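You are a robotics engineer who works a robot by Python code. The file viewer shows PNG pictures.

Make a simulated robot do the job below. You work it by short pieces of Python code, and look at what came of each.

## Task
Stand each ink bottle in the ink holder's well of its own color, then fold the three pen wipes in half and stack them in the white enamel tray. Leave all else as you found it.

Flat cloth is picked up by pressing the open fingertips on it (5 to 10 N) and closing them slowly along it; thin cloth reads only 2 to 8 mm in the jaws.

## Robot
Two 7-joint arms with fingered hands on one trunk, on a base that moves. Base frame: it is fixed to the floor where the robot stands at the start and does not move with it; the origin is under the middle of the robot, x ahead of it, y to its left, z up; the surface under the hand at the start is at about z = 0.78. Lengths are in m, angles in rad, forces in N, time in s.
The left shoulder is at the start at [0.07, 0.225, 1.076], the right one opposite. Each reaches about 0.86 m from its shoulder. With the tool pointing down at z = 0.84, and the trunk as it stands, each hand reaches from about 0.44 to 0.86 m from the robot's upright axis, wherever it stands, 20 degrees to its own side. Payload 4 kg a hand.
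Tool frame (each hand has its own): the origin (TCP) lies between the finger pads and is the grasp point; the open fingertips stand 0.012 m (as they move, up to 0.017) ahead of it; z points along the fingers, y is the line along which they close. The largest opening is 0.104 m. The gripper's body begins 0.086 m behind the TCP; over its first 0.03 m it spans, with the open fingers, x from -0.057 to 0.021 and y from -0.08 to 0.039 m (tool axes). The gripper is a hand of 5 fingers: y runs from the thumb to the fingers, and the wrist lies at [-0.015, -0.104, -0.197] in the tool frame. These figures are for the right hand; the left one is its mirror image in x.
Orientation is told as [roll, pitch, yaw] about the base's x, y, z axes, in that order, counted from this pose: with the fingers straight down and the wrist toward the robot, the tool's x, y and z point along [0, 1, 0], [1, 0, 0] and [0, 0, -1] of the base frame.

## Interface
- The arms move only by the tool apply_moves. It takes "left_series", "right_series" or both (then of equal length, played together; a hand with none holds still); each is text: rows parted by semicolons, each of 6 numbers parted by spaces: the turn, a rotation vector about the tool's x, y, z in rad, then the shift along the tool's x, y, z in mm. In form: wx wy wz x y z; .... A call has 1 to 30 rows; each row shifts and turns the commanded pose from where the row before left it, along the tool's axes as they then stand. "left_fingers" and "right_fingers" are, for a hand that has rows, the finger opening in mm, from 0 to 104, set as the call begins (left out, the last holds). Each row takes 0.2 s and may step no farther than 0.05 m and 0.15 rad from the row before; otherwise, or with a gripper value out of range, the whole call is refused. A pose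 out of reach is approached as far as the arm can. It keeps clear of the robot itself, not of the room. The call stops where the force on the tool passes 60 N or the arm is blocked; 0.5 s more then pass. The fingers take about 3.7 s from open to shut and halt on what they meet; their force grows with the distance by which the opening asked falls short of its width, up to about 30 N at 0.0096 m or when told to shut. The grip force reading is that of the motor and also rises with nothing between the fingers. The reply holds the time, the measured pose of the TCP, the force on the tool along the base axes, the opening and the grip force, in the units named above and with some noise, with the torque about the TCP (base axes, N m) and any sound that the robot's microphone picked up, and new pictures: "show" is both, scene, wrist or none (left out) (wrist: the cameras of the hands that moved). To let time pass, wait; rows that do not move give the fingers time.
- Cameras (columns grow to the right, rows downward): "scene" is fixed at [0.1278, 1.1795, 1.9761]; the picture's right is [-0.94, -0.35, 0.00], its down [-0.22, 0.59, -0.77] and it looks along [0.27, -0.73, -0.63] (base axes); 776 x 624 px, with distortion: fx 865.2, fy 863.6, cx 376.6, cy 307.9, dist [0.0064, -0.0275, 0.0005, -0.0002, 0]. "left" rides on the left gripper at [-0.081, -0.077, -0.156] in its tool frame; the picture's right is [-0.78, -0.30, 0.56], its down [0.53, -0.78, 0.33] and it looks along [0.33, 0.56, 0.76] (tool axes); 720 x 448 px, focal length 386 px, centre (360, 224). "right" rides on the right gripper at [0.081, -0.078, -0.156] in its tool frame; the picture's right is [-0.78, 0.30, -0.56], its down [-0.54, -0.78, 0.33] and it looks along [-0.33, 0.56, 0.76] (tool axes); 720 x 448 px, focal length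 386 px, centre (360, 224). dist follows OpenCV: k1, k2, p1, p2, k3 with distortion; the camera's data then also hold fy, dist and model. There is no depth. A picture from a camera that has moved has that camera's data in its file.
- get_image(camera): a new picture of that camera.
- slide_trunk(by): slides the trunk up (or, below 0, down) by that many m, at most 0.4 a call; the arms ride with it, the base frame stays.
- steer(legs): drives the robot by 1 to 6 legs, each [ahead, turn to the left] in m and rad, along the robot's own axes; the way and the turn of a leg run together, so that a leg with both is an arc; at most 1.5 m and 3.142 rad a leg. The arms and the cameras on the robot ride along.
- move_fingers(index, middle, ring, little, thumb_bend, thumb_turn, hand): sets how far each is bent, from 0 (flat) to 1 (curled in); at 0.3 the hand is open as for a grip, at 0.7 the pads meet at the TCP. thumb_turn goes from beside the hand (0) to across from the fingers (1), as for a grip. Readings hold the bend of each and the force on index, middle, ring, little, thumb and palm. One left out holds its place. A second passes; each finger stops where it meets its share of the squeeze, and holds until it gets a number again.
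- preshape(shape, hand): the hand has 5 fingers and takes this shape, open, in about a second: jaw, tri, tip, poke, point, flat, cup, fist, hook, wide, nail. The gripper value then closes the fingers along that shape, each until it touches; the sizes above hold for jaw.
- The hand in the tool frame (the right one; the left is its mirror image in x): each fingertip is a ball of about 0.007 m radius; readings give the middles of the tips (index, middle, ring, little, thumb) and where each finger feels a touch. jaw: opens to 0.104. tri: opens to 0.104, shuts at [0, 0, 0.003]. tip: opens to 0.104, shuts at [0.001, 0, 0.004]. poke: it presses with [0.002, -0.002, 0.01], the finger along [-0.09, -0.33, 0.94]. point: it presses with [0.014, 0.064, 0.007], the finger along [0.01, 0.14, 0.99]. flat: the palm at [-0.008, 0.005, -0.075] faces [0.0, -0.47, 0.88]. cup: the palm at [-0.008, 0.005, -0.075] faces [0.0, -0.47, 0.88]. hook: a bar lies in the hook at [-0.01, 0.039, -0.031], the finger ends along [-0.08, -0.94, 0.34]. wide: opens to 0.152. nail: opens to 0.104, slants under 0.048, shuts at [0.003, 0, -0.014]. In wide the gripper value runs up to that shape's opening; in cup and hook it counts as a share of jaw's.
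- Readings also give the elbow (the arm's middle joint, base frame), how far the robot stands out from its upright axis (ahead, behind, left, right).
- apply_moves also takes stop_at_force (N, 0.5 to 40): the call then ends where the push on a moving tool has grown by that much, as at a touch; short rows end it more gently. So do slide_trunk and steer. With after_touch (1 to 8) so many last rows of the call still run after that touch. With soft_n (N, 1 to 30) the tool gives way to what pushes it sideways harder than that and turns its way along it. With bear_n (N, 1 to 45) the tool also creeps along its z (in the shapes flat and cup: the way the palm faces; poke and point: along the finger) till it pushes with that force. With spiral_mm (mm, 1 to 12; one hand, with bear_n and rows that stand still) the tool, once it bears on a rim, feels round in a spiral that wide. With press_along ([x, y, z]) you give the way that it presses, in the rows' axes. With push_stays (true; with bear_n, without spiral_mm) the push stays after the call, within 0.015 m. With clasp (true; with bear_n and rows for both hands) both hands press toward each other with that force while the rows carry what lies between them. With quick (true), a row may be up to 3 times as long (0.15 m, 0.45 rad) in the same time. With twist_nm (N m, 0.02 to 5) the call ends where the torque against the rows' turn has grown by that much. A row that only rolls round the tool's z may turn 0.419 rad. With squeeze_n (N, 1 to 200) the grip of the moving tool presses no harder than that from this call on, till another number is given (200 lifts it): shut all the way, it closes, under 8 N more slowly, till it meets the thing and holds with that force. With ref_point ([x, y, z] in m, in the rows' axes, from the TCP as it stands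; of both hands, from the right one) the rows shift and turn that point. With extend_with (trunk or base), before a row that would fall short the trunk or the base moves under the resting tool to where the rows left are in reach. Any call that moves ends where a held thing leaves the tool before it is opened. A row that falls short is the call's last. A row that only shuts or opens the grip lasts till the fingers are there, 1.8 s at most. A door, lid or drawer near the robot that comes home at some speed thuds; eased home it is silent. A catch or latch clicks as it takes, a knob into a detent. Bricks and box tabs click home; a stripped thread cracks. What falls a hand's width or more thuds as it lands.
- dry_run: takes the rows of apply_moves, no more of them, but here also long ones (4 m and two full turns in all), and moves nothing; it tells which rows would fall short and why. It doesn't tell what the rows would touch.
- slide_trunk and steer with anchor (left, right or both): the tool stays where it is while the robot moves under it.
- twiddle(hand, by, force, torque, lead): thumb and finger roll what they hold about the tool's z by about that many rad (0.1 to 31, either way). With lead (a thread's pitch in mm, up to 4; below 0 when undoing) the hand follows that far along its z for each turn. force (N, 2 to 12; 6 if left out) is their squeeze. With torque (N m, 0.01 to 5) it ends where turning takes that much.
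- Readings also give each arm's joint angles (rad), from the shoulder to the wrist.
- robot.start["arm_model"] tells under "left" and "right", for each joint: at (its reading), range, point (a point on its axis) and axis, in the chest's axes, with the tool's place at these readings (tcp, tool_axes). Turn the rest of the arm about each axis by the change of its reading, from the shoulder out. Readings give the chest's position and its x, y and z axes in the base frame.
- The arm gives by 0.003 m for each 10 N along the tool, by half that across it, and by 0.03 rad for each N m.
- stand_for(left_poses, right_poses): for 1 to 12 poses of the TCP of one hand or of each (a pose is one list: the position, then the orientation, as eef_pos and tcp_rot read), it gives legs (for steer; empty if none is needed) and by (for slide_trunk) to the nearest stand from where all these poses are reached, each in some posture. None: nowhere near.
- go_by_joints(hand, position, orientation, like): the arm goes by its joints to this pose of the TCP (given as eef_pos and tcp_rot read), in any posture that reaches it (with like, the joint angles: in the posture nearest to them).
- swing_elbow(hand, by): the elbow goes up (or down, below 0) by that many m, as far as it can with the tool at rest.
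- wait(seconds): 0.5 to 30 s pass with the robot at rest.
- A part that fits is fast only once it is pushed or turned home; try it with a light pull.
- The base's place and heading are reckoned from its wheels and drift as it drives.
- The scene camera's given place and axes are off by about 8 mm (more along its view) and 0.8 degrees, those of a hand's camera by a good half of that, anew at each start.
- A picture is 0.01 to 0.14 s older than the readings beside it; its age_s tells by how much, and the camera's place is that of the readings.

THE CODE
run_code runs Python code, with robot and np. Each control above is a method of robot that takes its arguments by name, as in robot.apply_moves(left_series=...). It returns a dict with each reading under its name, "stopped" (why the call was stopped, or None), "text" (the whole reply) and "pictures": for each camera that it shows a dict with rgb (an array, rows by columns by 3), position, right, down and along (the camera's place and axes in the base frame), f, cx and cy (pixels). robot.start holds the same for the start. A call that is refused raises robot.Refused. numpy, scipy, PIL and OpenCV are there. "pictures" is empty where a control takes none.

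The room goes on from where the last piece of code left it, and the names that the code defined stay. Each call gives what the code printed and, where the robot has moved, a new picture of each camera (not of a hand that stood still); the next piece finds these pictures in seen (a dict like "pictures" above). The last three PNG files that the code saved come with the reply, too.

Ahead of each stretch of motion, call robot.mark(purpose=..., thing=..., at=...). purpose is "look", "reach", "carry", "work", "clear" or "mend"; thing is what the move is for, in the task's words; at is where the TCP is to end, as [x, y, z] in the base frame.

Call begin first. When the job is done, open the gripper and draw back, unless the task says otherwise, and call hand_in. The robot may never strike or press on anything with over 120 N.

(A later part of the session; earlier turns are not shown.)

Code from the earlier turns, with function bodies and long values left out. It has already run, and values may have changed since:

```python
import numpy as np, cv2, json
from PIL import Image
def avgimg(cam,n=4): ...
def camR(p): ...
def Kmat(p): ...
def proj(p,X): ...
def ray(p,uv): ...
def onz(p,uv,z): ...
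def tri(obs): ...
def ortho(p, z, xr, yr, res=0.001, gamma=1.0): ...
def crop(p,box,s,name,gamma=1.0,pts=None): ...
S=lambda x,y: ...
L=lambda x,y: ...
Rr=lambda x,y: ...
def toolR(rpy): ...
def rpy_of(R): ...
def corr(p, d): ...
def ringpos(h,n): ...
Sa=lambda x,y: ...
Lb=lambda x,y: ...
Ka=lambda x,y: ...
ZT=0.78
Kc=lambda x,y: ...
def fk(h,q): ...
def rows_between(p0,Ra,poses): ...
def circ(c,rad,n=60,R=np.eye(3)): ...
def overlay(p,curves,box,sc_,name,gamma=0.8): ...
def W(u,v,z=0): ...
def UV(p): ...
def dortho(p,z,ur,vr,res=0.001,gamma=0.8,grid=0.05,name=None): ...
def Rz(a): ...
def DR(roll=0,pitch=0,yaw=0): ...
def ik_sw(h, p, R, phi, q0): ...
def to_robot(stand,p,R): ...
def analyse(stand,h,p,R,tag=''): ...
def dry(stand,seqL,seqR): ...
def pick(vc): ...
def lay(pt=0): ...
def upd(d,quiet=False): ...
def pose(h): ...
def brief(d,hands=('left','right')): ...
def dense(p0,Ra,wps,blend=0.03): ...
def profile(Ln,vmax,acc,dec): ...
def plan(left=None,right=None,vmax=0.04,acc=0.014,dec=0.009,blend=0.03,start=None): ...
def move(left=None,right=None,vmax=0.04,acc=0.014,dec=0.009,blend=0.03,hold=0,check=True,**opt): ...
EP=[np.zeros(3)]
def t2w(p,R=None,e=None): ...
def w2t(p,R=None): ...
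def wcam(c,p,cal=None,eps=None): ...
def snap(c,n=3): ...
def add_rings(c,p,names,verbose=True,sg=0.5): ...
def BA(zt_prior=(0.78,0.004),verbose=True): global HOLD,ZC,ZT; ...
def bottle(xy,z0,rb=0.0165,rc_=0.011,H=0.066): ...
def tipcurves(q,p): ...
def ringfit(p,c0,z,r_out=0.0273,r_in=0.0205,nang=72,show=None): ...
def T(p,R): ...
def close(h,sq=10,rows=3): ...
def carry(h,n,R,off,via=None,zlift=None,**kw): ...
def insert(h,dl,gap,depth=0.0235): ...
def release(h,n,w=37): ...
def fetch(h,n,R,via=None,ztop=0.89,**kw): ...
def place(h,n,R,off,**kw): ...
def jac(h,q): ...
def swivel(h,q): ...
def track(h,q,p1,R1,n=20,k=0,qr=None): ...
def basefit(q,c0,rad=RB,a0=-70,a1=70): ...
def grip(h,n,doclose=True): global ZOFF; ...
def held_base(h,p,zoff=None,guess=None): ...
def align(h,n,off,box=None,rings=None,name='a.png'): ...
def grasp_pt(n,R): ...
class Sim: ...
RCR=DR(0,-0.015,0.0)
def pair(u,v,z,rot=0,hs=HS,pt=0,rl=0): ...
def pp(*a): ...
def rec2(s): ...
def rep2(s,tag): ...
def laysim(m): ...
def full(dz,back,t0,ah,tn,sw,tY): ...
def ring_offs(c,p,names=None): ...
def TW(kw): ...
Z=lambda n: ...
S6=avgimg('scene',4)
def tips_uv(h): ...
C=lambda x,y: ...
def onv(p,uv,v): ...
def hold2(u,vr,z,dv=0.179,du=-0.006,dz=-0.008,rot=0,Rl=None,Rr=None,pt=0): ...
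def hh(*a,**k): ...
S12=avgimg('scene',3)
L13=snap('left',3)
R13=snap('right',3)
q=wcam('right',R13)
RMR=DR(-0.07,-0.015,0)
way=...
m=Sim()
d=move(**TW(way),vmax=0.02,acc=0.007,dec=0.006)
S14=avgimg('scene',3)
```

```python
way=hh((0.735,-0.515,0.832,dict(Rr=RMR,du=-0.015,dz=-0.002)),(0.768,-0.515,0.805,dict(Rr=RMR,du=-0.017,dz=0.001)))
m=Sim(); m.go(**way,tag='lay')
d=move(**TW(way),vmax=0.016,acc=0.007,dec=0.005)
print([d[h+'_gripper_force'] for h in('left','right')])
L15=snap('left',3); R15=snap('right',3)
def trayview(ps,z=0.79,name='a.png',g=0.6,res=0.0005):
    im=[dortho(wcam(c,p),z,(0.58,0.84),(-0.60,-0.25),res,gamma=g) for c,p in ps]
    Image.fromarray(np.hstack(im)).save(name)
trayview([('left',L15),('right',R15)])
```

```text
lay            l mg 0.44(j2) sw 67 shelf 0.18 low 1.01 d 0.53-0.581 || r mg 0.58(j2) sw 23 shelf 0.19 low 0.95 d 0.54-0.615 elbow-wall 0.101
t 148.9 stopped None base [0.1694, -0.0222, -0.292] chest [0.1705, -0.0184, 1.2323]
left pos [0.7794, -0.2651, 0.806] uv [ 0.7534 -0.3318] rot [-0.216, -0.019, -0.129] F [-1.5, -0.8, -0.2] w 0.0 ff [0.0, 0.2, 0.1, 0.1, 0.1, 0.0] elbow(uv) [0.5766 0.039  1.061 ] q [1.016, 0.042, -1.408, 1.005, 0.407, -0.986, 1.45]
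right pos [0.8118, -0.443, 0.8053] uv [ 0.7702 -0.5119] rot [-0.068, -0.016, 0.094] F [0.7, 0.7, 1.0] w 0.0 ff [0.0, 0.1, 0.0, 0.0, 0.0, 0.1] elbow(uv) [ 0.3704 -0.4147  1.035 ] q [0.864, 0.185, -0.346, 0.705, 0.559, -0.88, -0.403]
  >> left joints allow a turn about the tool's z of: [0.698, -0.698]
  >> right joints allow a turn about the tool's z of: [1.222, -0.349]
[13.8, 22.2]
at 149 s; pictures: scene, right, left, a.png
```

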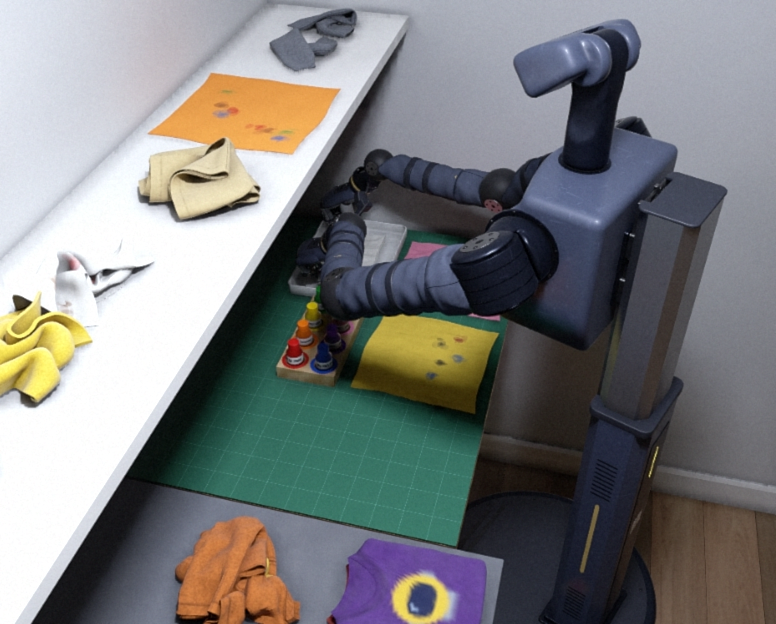

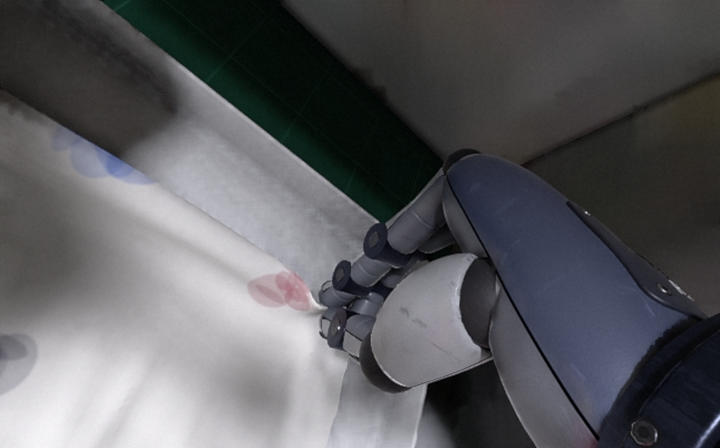

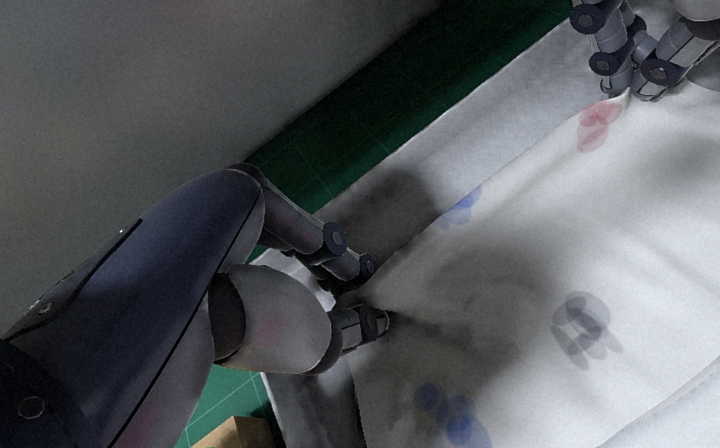

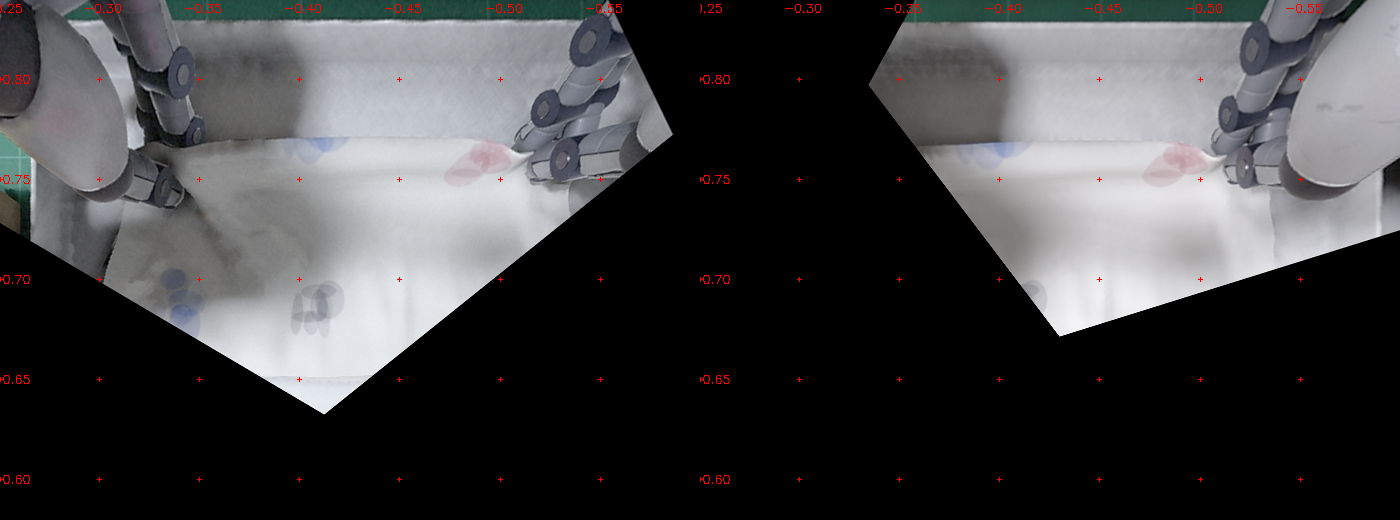

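```python
robot.mark(purpose='clear',thing='white pen wipe',at=w2t(W(0.70,-0.512,0.89)).tolist())
d=upd(robot.apply_moves(left_series='0 0 0 0 2 0;0 0 0 0 2 0;0 0 0 0 1 0;0 0 0 0 1 -1',right_series='0 0 0 0 1 0;0 0 0 0 0 0;0 0 0 0 0 0;0 0 0 0 0 -1',left_fingers=24,right_fingers=24)); brief(d)
Pl,Rl=t2w(*pose('left')); Pr,Rr_=t2w(*pose('right'))
RCL=DR(-0.05,-0.02,-0.22)
way=dict(left=[(Pl+W(0.008,0,0.045),Rl),(W(0.68,-0.325,0.895),DR(-0.15,-0.02,-0.22))],right=[(Pr+W(0.002,0,0.045),Rr_),(W(0.69,-0.512,0.895),RMR)])
m=Sim(); m.go(**way,tag='clear')
d=move(**TW(way),vmax=0.025,acc=0.007,dec=0.008)
L16=snap('left',4); R16=snap('right',4); trayview([('left',L16),('right',R16)])
```

```text
t 150.2 stopped None base [0.1694, -0.0222, -0.292] chest [0.1706, -0.0184, 1.2323]
left pos [0.7849, -0.2662, 0.8066] uv [ 0.7588 -0.3334] rot [-0.216, -0.019, -0.129] F [-2.2, 1.1, -2.3] w 0.0247 ff [0.0, 0.1, 0.0, 0.0, 0.0, 0.0] elbow(uv) [0.5762 0.0351 1.063 ] q [1.021, 0.031, -1.403, 0.976, 0.415, -0.972, 1.435]
right pos [0.8129, -0.443, 0.8057] uv [ 0.7713 -0.512 ] rot [-0.068, -0.016, 0.094] F [0.0, 0.3, 0.4] w 0.0223 ff [0.0, 0.0, 0.0, 0.0, 0.0, 0.0] elbow(uv) [ 0.3714 -0.4139  1.036 ] q [0.867, 0.182, -0.347, 0.698, 0.559, -0.876, -0.405]
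  >> left joints allow a turn about the tool's z of: [0.698, -0.698]
  >> right joints allow a turn about the tool's z of: [1.222, -0.349]
clear          l mg 0.44(j2) sw 67 shelf 0.16 low 1.02 d 0.51-0.580 || r mg 0.59(j2) sw 28 shelf 0.15 low 0.95 d 0.52-0.611 elbow-wall 0.091
t 152.3 stopped None base [0.1694, -0.0222, -0.292] chest [0.1705, -0.0183, 1.2317]
left pos [0.7082, -0.2613, 0.8954] uv [ 0.6828 -0.3218] rot [-0.159, -0.017, -0.127] F [-0.3, 1.2, -1.8] w 0.0243 ff [0.1, 0.0, 0.0, 0.1, 0.0, 0.0] elbow(uv) [0.5981 0.0562 1.085 ] q [1.101, 0.115, -1.412, 1.443, 0.447, -1.395, 1.55]
right pos [0.7343, -0.4467, 0.8956] uv [ 0.6927 -0.5088] rot [-0.071, -0.017, 0.086] F [-1.1, -0.3, 0.2] w 0.0223 ff [0.0, 0.1, 0.1, 0.0, 0.0, 0.1] elbow(uv) [ 0.295  -0.4503  0.997 ] q [0.651, 0.372, -0.29, 1.389, 0.553, -1.272, -0.19]
  >> left joints allow a turn about the tool's z of: [1.222, -1.047]
  >> right joints allow a turn about the tool's z of: [2.269, -1.222]
at 152 s; pictures: scene, right, left, a.png
```

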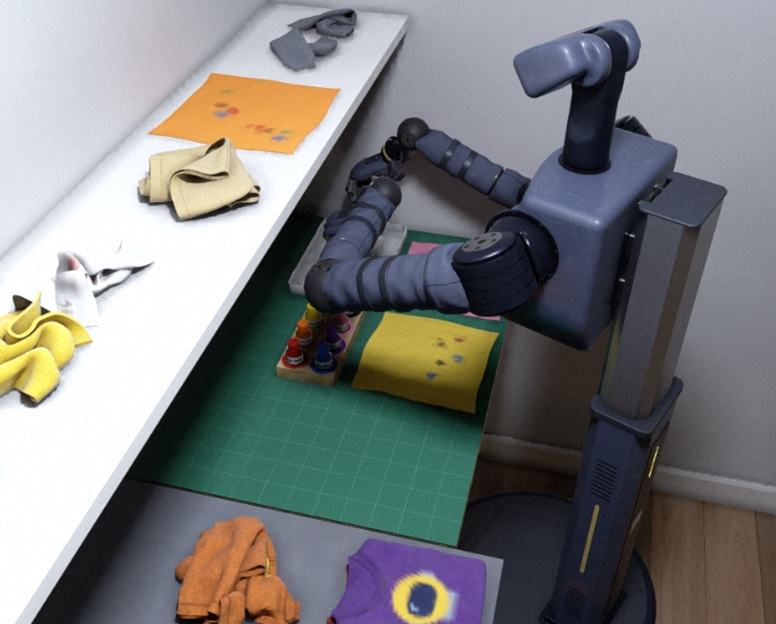

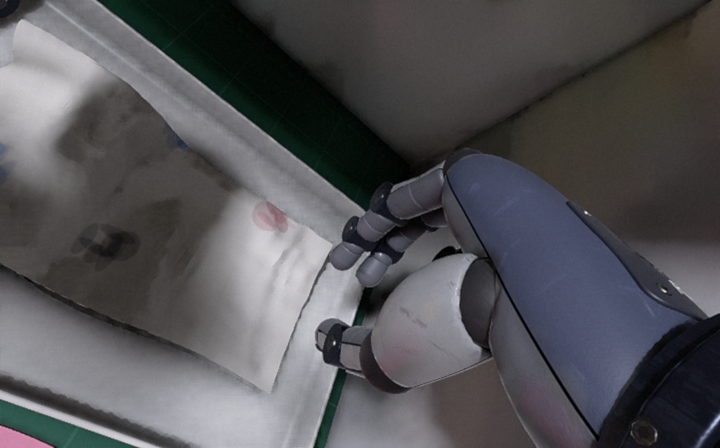

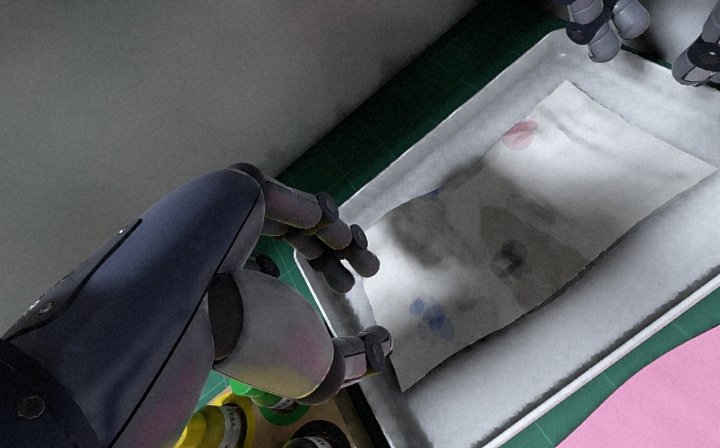

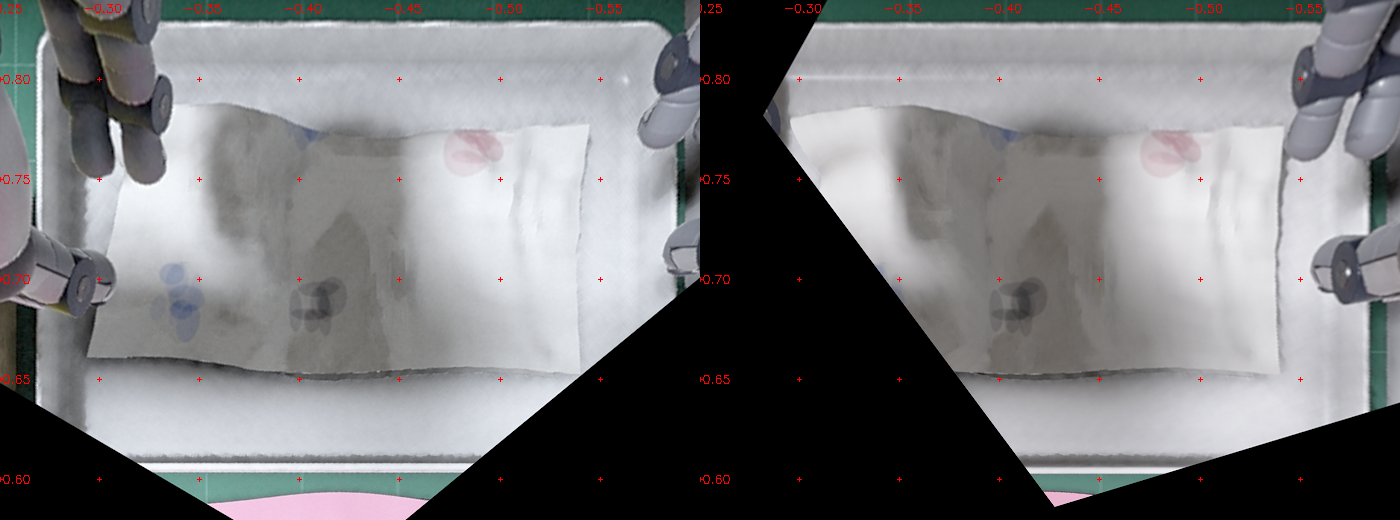

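```python
crop(L16,(330,40,720,440),3.2,'a.png',0.55); crop(R16,(0,0,400,420),3,'b.png',0.55)
def pair2(u,vl,vr,z,ul=None): return dict(left=[(W(ul or u,vl,z),RCL)],right=[(W(u,vr,z),RCR)])
RCL=DR(0,-0.02,-0.22); RCR=DR(0,-0.015,0)
way=dict(left=[(W(0.53,-0.325,0.885),RCL),(W(0.478,-0.326,0.84),RCL),(W(0.474,-0.326,0.801),RCL)],right=[(W(0.53,-0.514,0.885),RCR),(W(0.478,-0.515,0.84),RCR),(W(0.474,-0.515,0.801),RCR)])
m=Sim(); m.go(**way,tag='pink'); m.go(**pair2(0.455,-0.326,-0.515,0.793),tag='pinch'); m.go(**pair2(0.47,-0.326,-0.515,0.92),tag='lift')
w2={h:way[h]+pair2(0.455,-0.326,-0.515,0.793)[h]+pair2(0.47,-0.326,-0.515,0.92)[h]+pair2(0.6,-0.326,-0.515,0.91)[h] for h in way}
kw=plan(**TW(w2)); print(robot.dry_run(**kw)['text'][:400])
dortho(wcam('scene',S6),ZT+0.001,(0.30,0.64),(-0.60,0.02),0.0005,name='c.png')
```

```text
pink           l mg 0.20(j6) sw 62 shelf 0.16 low 0.97 d 0.47-0.502 || r mg 0.58(j4) sw 43 shelf 0.15 low 0.91 d 0.40-0.506 elbow-wall 0.075
pinch          l mg 0.21(j2) sw 61 shelf 0.24 low 0.97 d 0.50-0.500 || r mg 0.63(j4) sw 45 shelf 0.34 low 0.91 d 0.41-0.411 elbow-wall 0.107
lift           l mg 0.02(j6) sw 61 shelf 0.19 low 0.97 d 0.45-0.493 || r mg 0.43(j4) sw 43 shelf 0.25 low 0.91 d 0.36-0.401 elbow-wall 0.063
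every row is in reach
left fingertips at the last pose, as now bent (base frame): [[0.646, -0.28, 0.907], [0.648, -0.262, 0.907], [0.623, -0.243, 0.965], [0.623, -0.232, 0.972], [0.608, -0.266, 0.907]]
right fingertips at the last pose, as now bent (base frame): [[0.663, -0.446, 0.907], [0.665, -0.464, 0.907], [0.639, -0.482, 0.965], [0.639, -0.493, 0.972], [0.625, -0.458, 0.907]]
at 152 s; pictures: scene, a.png, b.png, c.png
```

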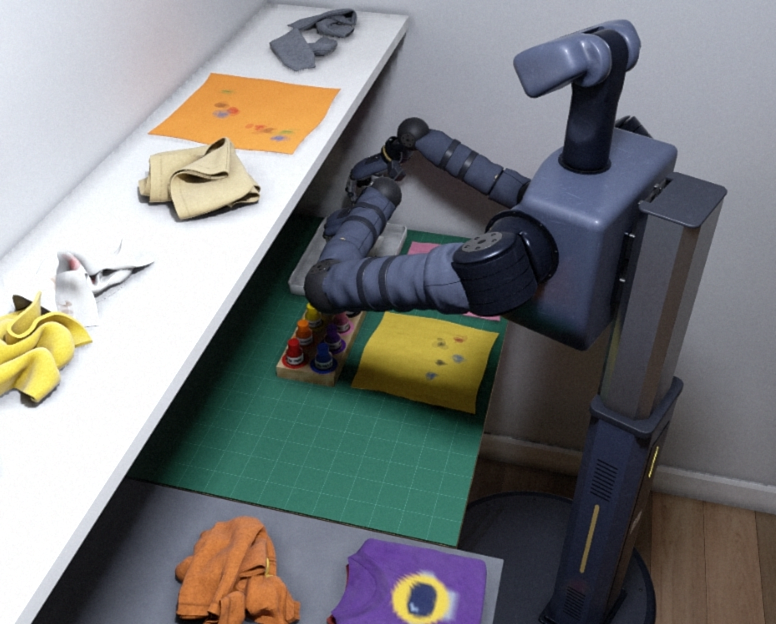

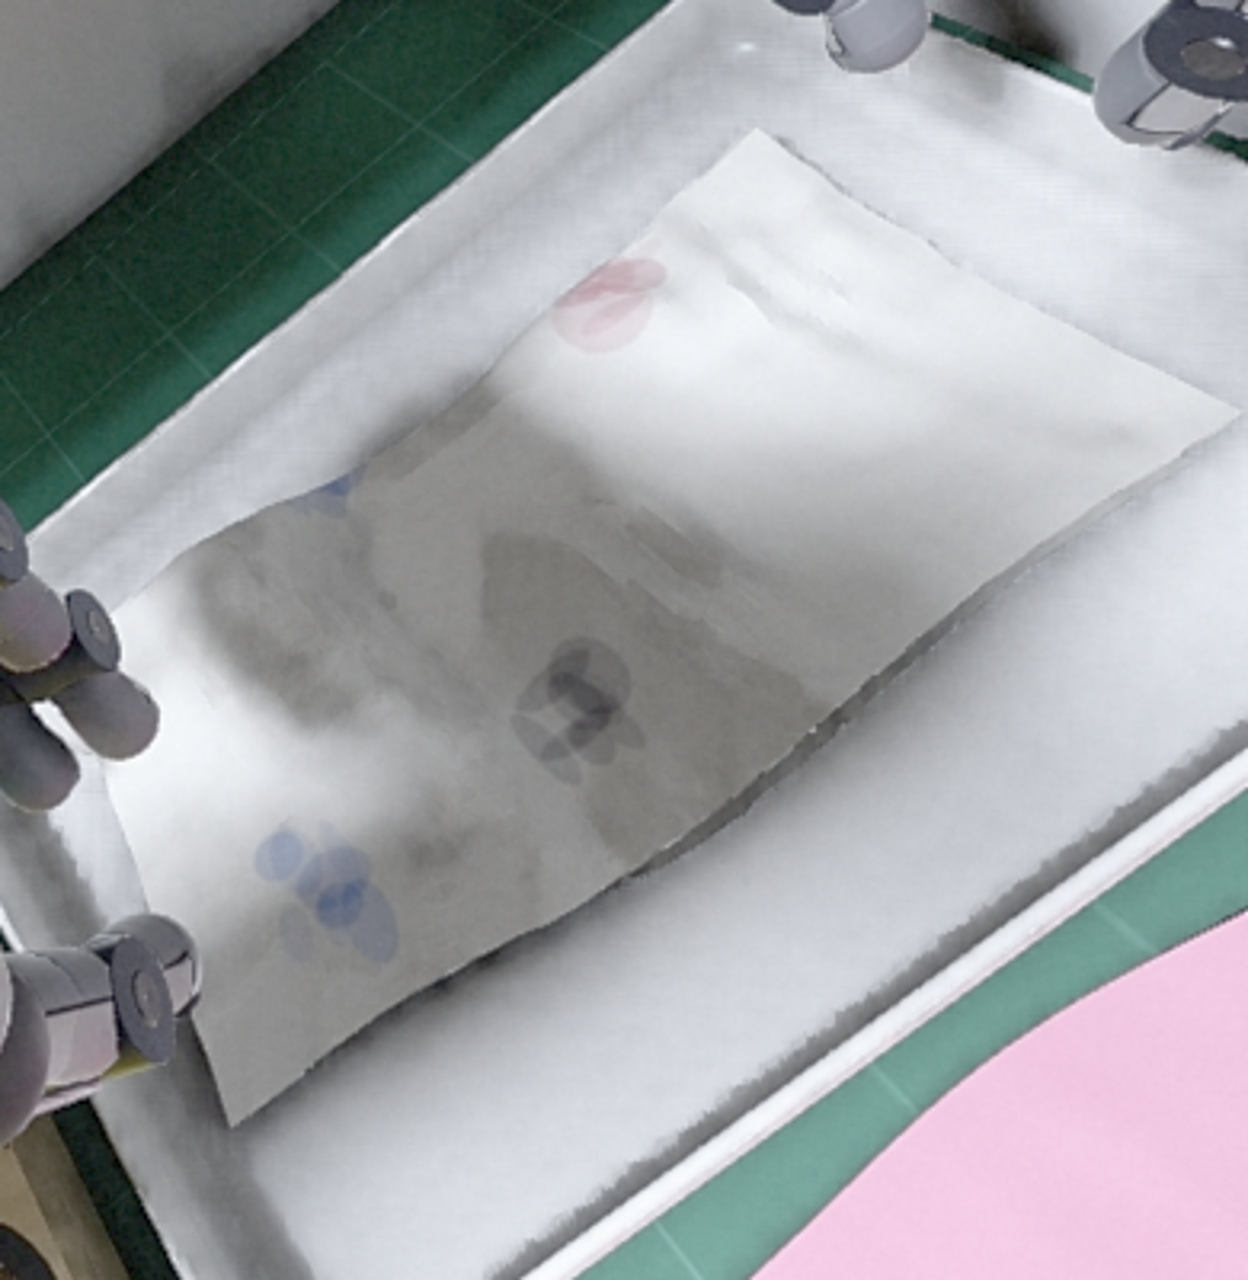

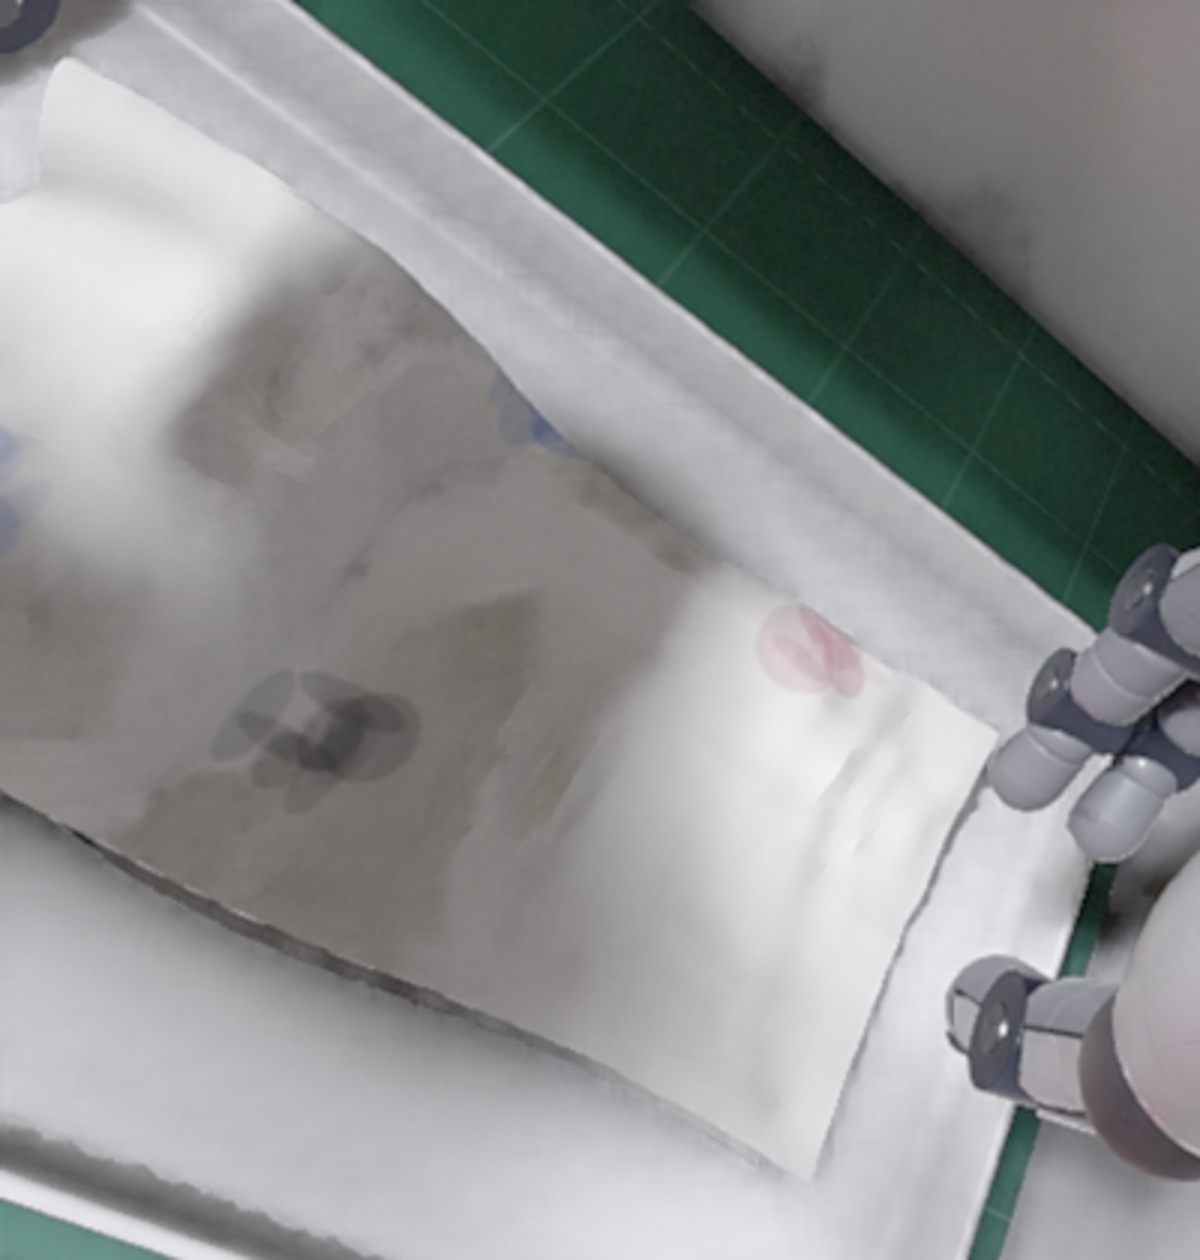

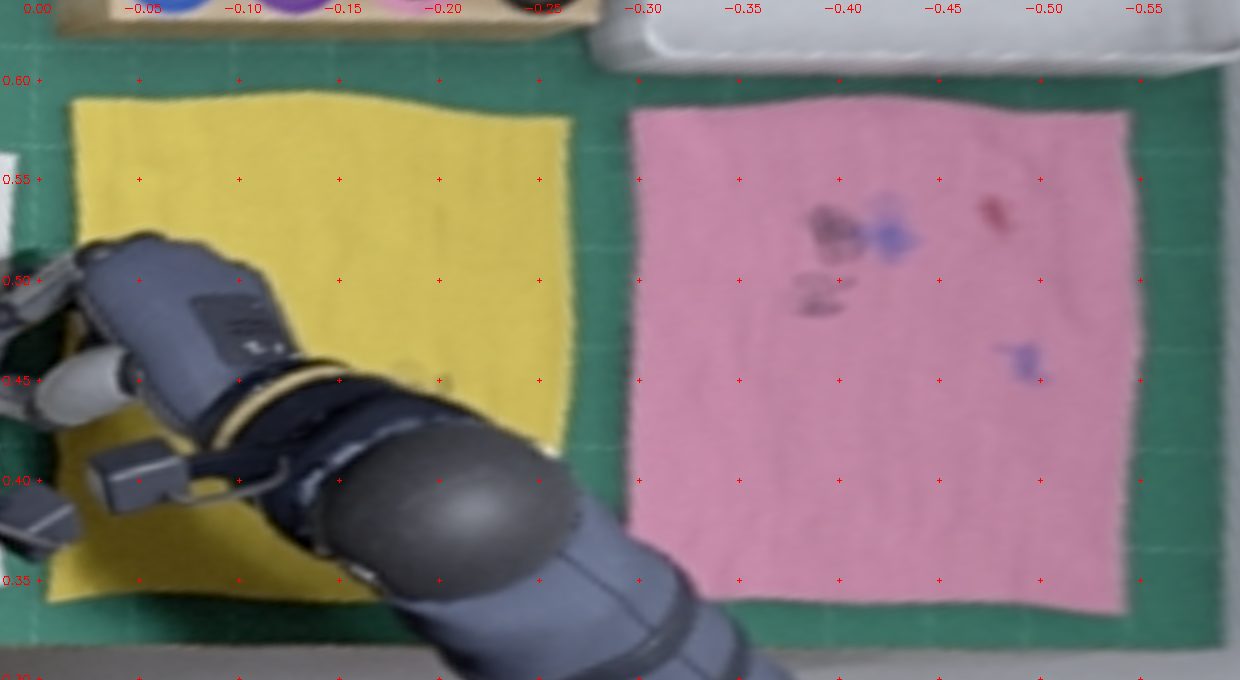

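```python
RCL=DR(0,-0.02,-0.27); RCR=DR(0,-0.015,0)
gl=W(0.470,-0.332,0.801); gr=W(0.466,-0.517,0.801)
robot.mark(purpose='reach',thing='pink pen wipe',at=w2t(gr).tolist())
way=dict(left=[(W(0.56,-0.327,0.875),RCL)],right=[(W(0.56,-0.515,0.875),RCR)])
m=Sim(); m.go(**way,tag='pink')
d=move(**TW(way),left_fingers=56,right_fingers=56,vmax=0.03,acc=0.01,dec=0.012)
L17=snap('left',5); R17=snap('right',5); S17=avgimg('scene',4)
trayview([('left',L17),('right',R17)],g=0.7)
crop(L17,(280,0,660,260),3.6,'b.png',0.6); crop(S17,(270,200,420,320),8,'c.png',0.9)
```

```text
pink           l mg 0.32(j6) sw 67 shelf 0.16 low 1.02 d 0.48-0.503 || r mg 0.69(j6) sw 35 shelf 0.16 low 0.92 d 0.43-0.507 elbow-wall 0.077
t 154.2 stopped None base [0.1694, -0.0222, -0.292] chest [0.1705, -0.0185, 1.2322]
left pos [0.5885, -0.2728, 0.8749] uv [ 0.5626 -0.3229] rot [0.009, -0.019, -0.183] F [0.3, 0.4, -1.4] w 0.0549 ff [0.0, 0.1, 0.0, 0.0, 0.0, 0.1] elbow(uv) [0.5672 0.0118 1.067 ] q [1.042, -0.045, -1.545, 1.566, 0.379, -1.693, 1.644]
right pos [0.6047, -0.4605, 0.8752] uv [ 0.5624 -0.5113] rot [-0.002, -0.011, 0.086] F [1.1, -0.5, 0.1] w 0.0553 ff [0.1, 0.0, 0.1, 0.0, 0.0, 0.0] elbow(uv) [ 0.1705 -0.4616  0.965 ] q [0.262, 0.553, -0.084, 1.792, 0.719, -1.325, -0.171]
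  >> left joints allow a turn about the tool's z of: [2.967, -0.873]
  >> right joints allow a turn about the tool's z of: [2.094, -2.967]
at 154 s; pictures: scene, right, left, a.png, b.png, c.png
```

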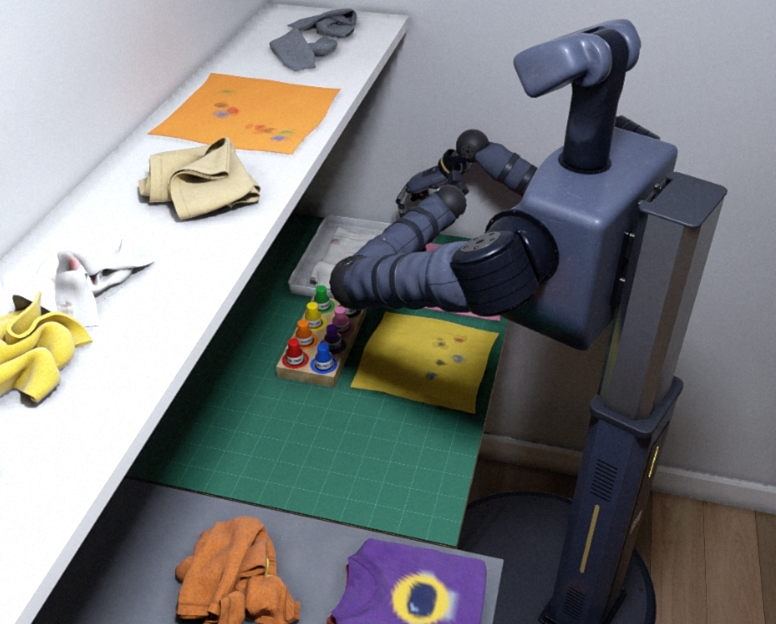

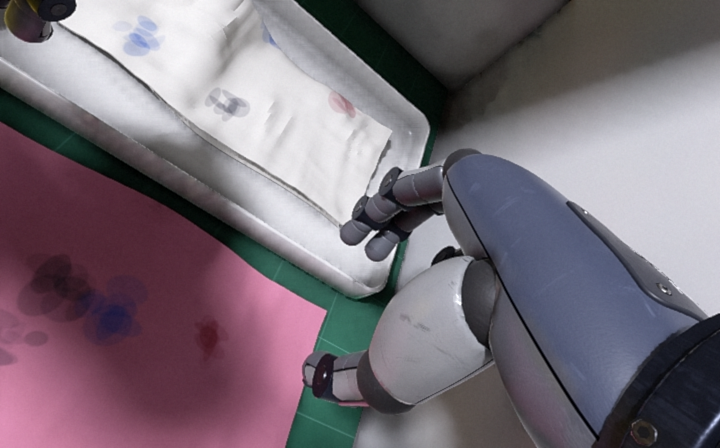

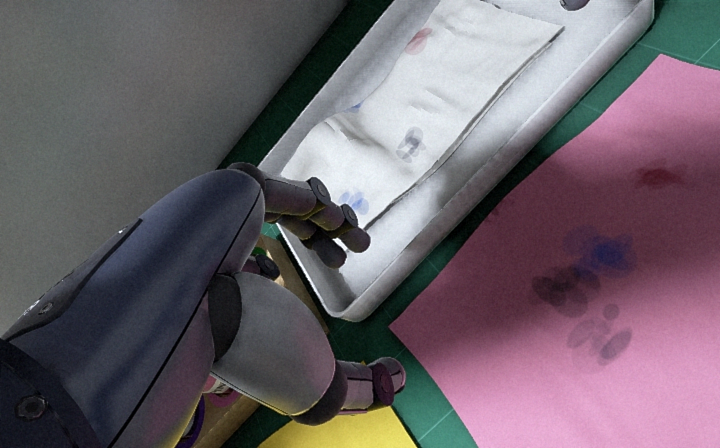

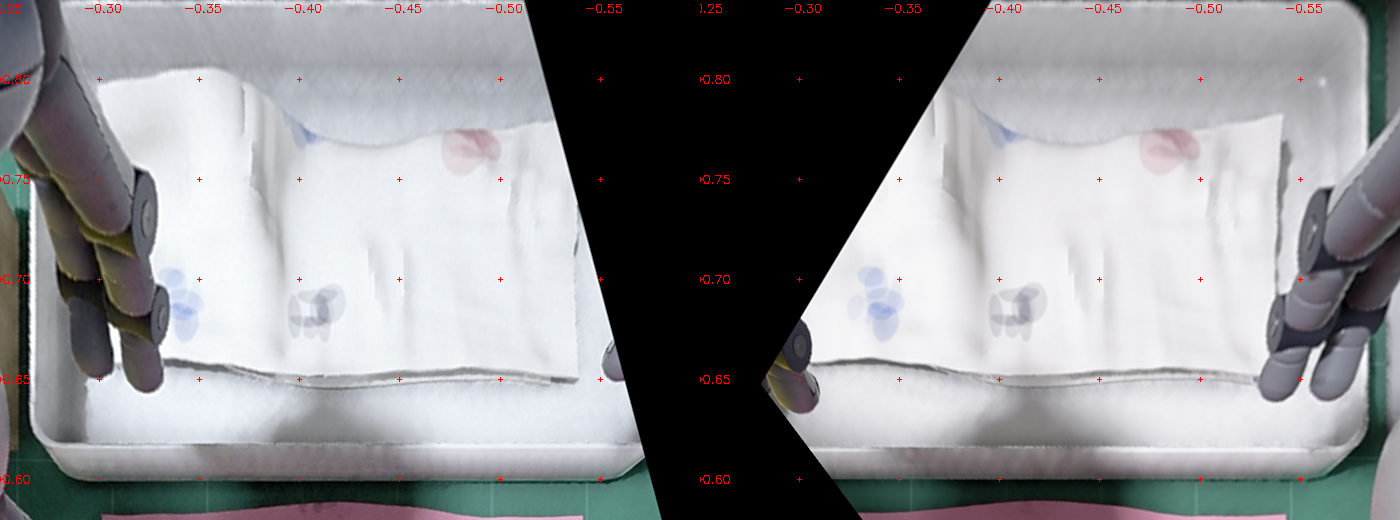

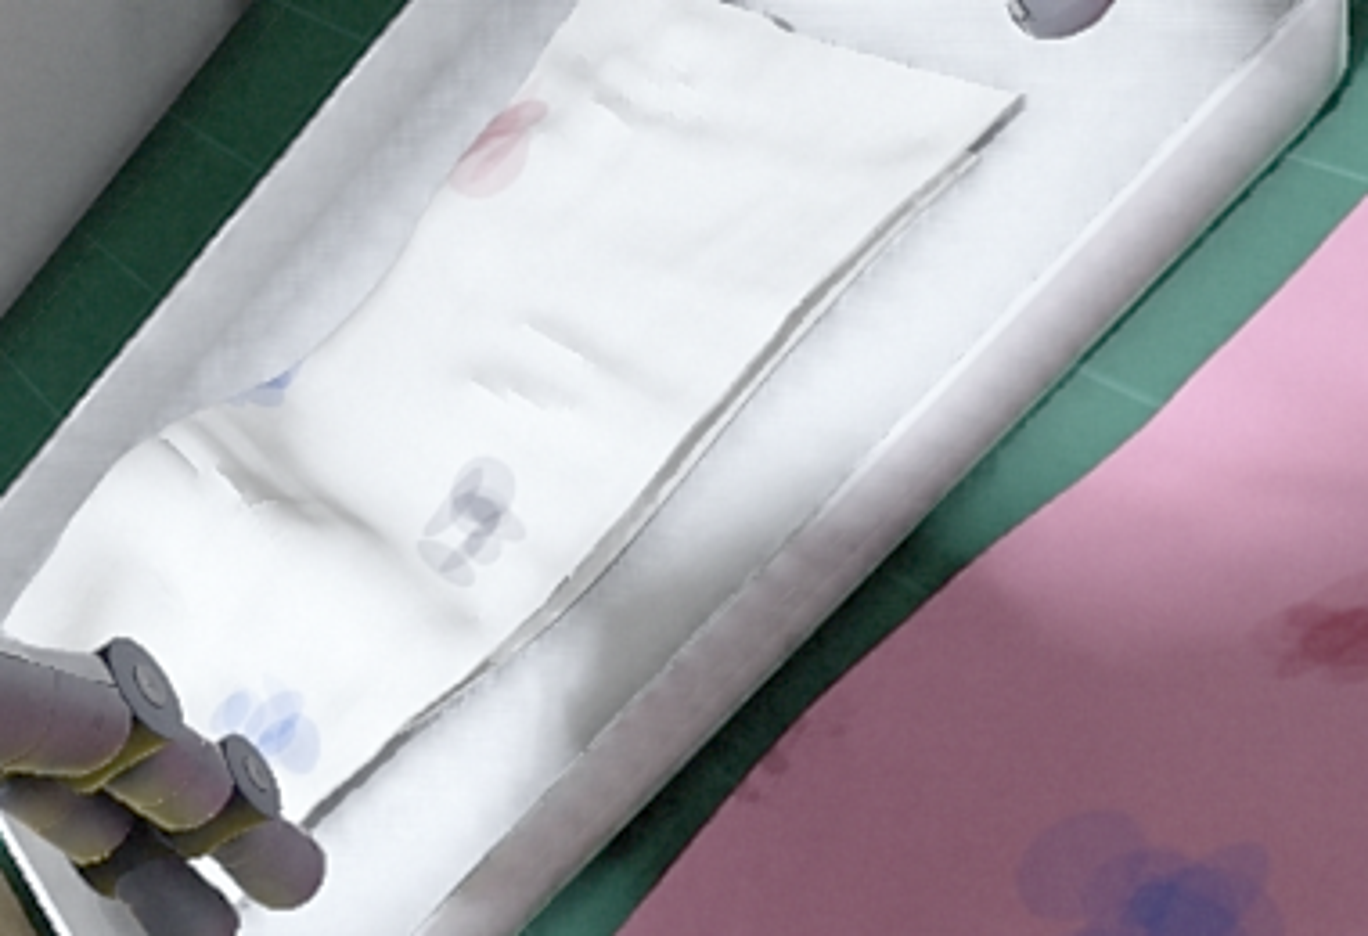

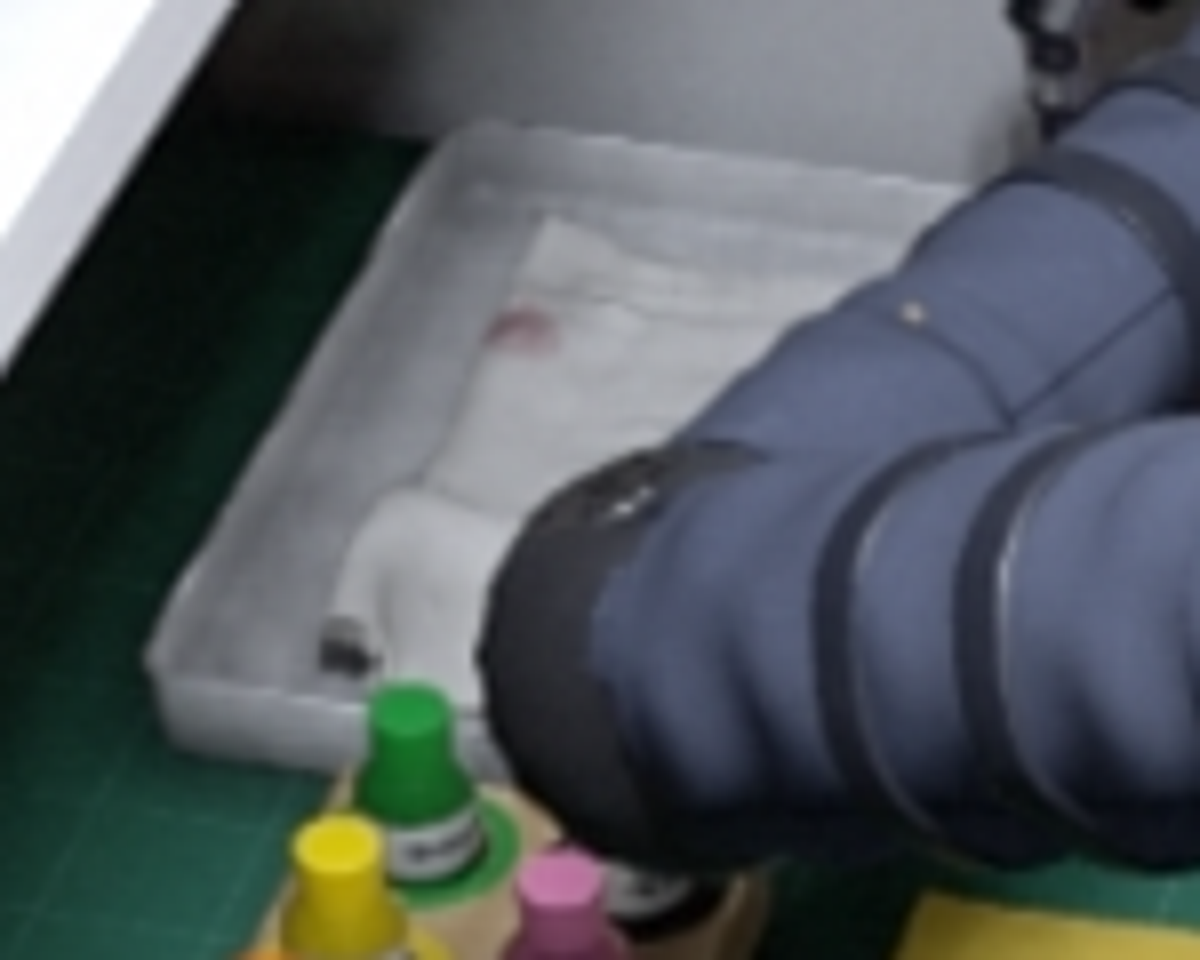

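```python
RS=DR(0,0.05,-0.27)
robot.mark(purpose='work',thing='white pen wipe',at=w2t(W(0.749,-0.338,0.805)).tolist())
way=dict(left=[(W(0.66,-0.338,0.86),RS),(W(0.703,-0.338,0.817),RS),(W(0.749,-0.338,0.806),RS)])
m=Sim(); m.go(**way,tag='stroke',blend=0.02)
d=move(**TW(way),vmax=0.025,acc=0.01,dec=0.004,blend=0.02)
print(tips_uv('left')[[0,1,4]])
L18=snap('left',3); R18=snap('right',3); crop(L18,(240,60,720,448),2.6,'b.png',0.55)
```

```text
stroke         l mg 0.29(j2) sw 70 shelf 0.16 low 1.02 d 0.49-0.607 || r mg 0.68(j6) sw 35 shelf 0.22 low 0.92 d 0.43-0.431 elbow-wall 0.079
t 157.1 stopped None base [0.1694, -0.0222, -0.292] chest [0.1704, -0.0186, 1.2321]
left pos [0.7777, -0.2686, 0.8066] uv [ 0.7514 -0.3352] rot [-0.003, 0.047, -0.187] F [-1.7, -0.8, -0.4] w 0.0549 ff [0.0, 0.0, 0.0, 0.0, 0.0, 0.0] elbow(uv) [ 0.5663 -0.0092  1.084 ] q [1.093, -0.106, -1.457, 0.789, 0.541, -1.086, 1.23]
  >> left joints allow a turn about the tool's z of: [1.222, -0.349]
[[ 0.7804 -0.3573  0.8016]
 [ 0.7846 -0.339   0.8013]
 [ 0.7138 -0.3287  0.8055]]
at 157 s; pictures: scene, left, b.png
```

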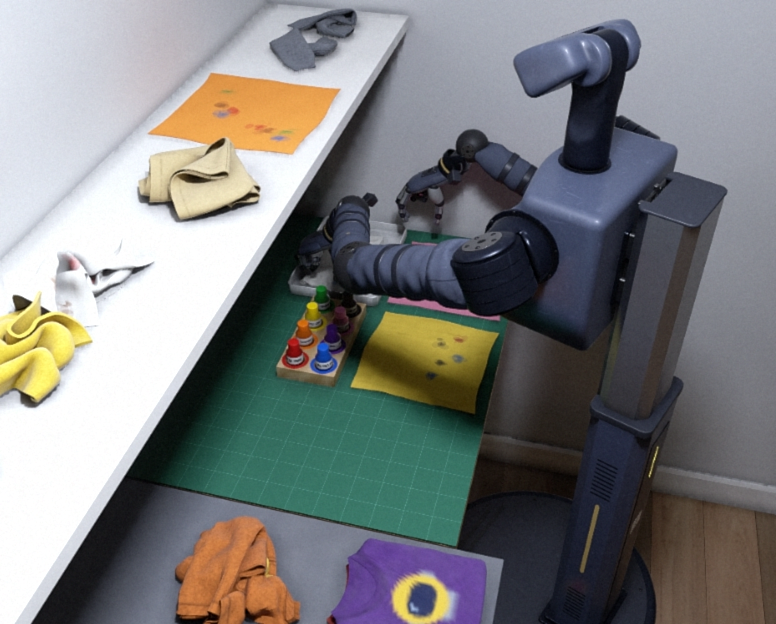

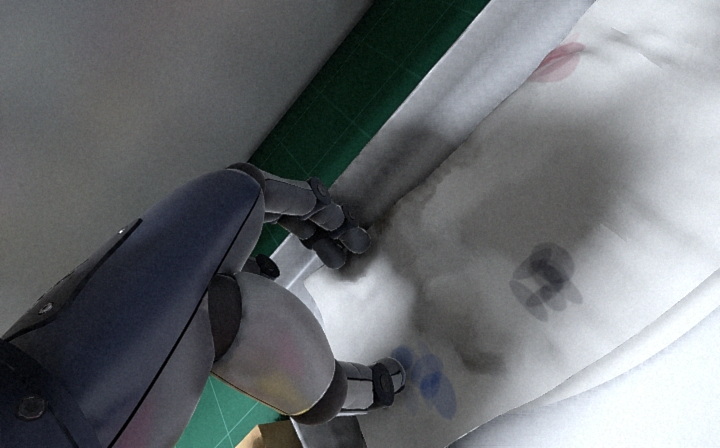

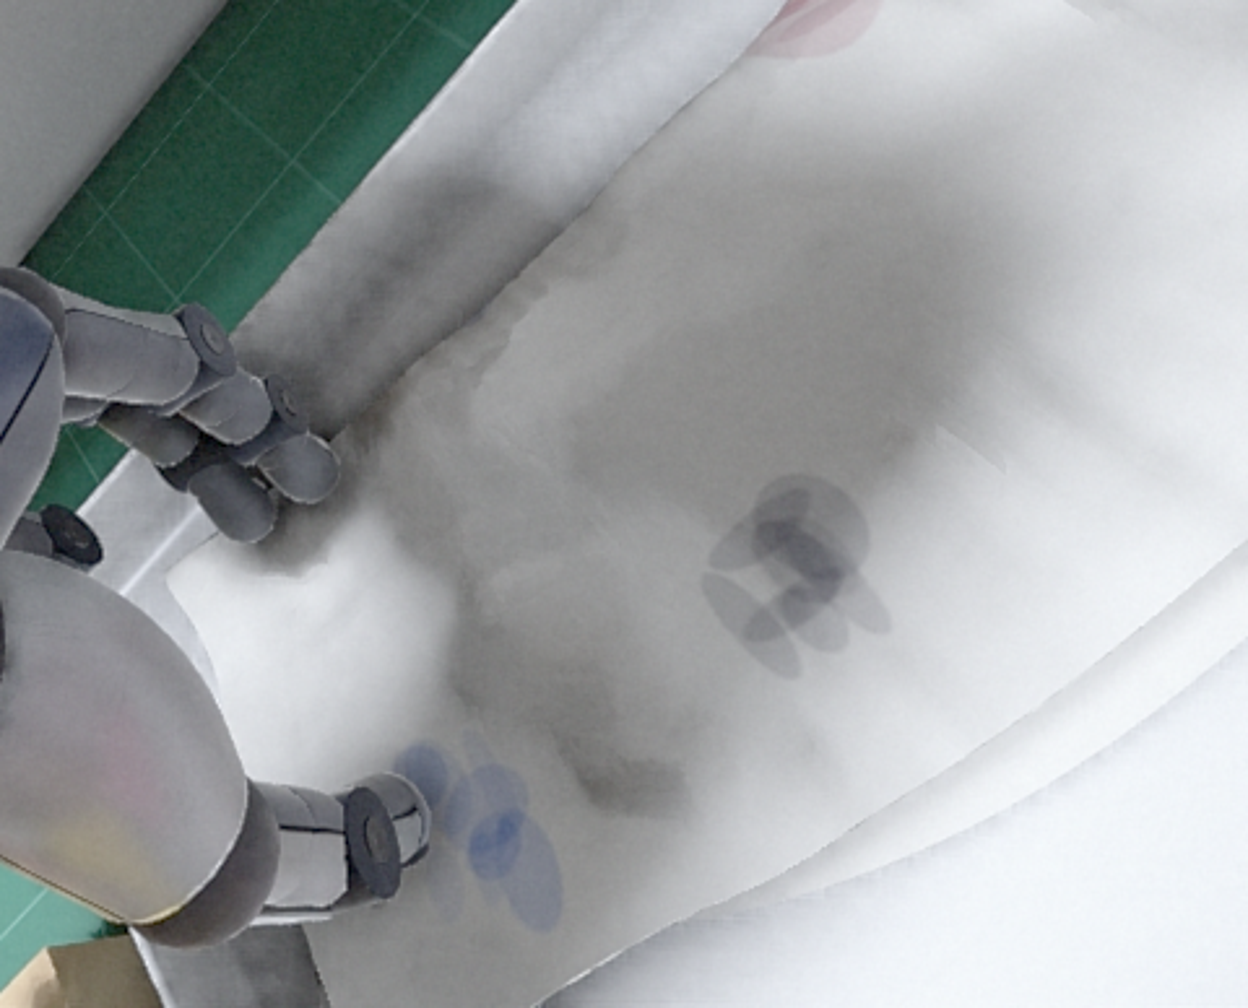

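```python
robot.mark(purpose='reach',thing='pink pen wipe',at=w2t(gl).tolist())
Pl,Rl=t2w(*pose('left'))
way=dict(left=[(Pl+W(-0.003,0,0.045),Rl),(W(0.62,-0.329,0.875),RCL)])
d=move(**TW(way),vmax=0.03,acc=0.008,dec=0.012)
L19=snap('left',5); R19=snap('right',5); S19=avgimg('scene',4)
trayview([('left',L19),('right',R19)],g=0.7)
crop(L19,(280,0,720,360),3,'b.png',0.6); crop(S19,(270,200,420,320),8,'c.png',0.9)
```

```text
t 159.3 stopped None base [0.1694, -0.0222, -0.292] chest [0.1704, -0.0186, 1.2331]
left pos [0.6486, -0.271, 0.8746] uv [ 0.6226 -0.3263] rot [0.002, -0.023, -0.181] F [-0.3, 0.8, 0.0] w 0.0551 ff [0.0, 0.1, 0.0, 0.0, 0.1, 0.1] elbow(uv) [0.584  0.0202 1.087 ] q [1.112, 0.0, -1.543, 1.449, 0.442, -1.546, 1.581]
  >> left joints allow a turn about the tool's z of: [2.618, -0.873]
at 159 s; pictures: scene, left, a.png, b.png, c.png
```

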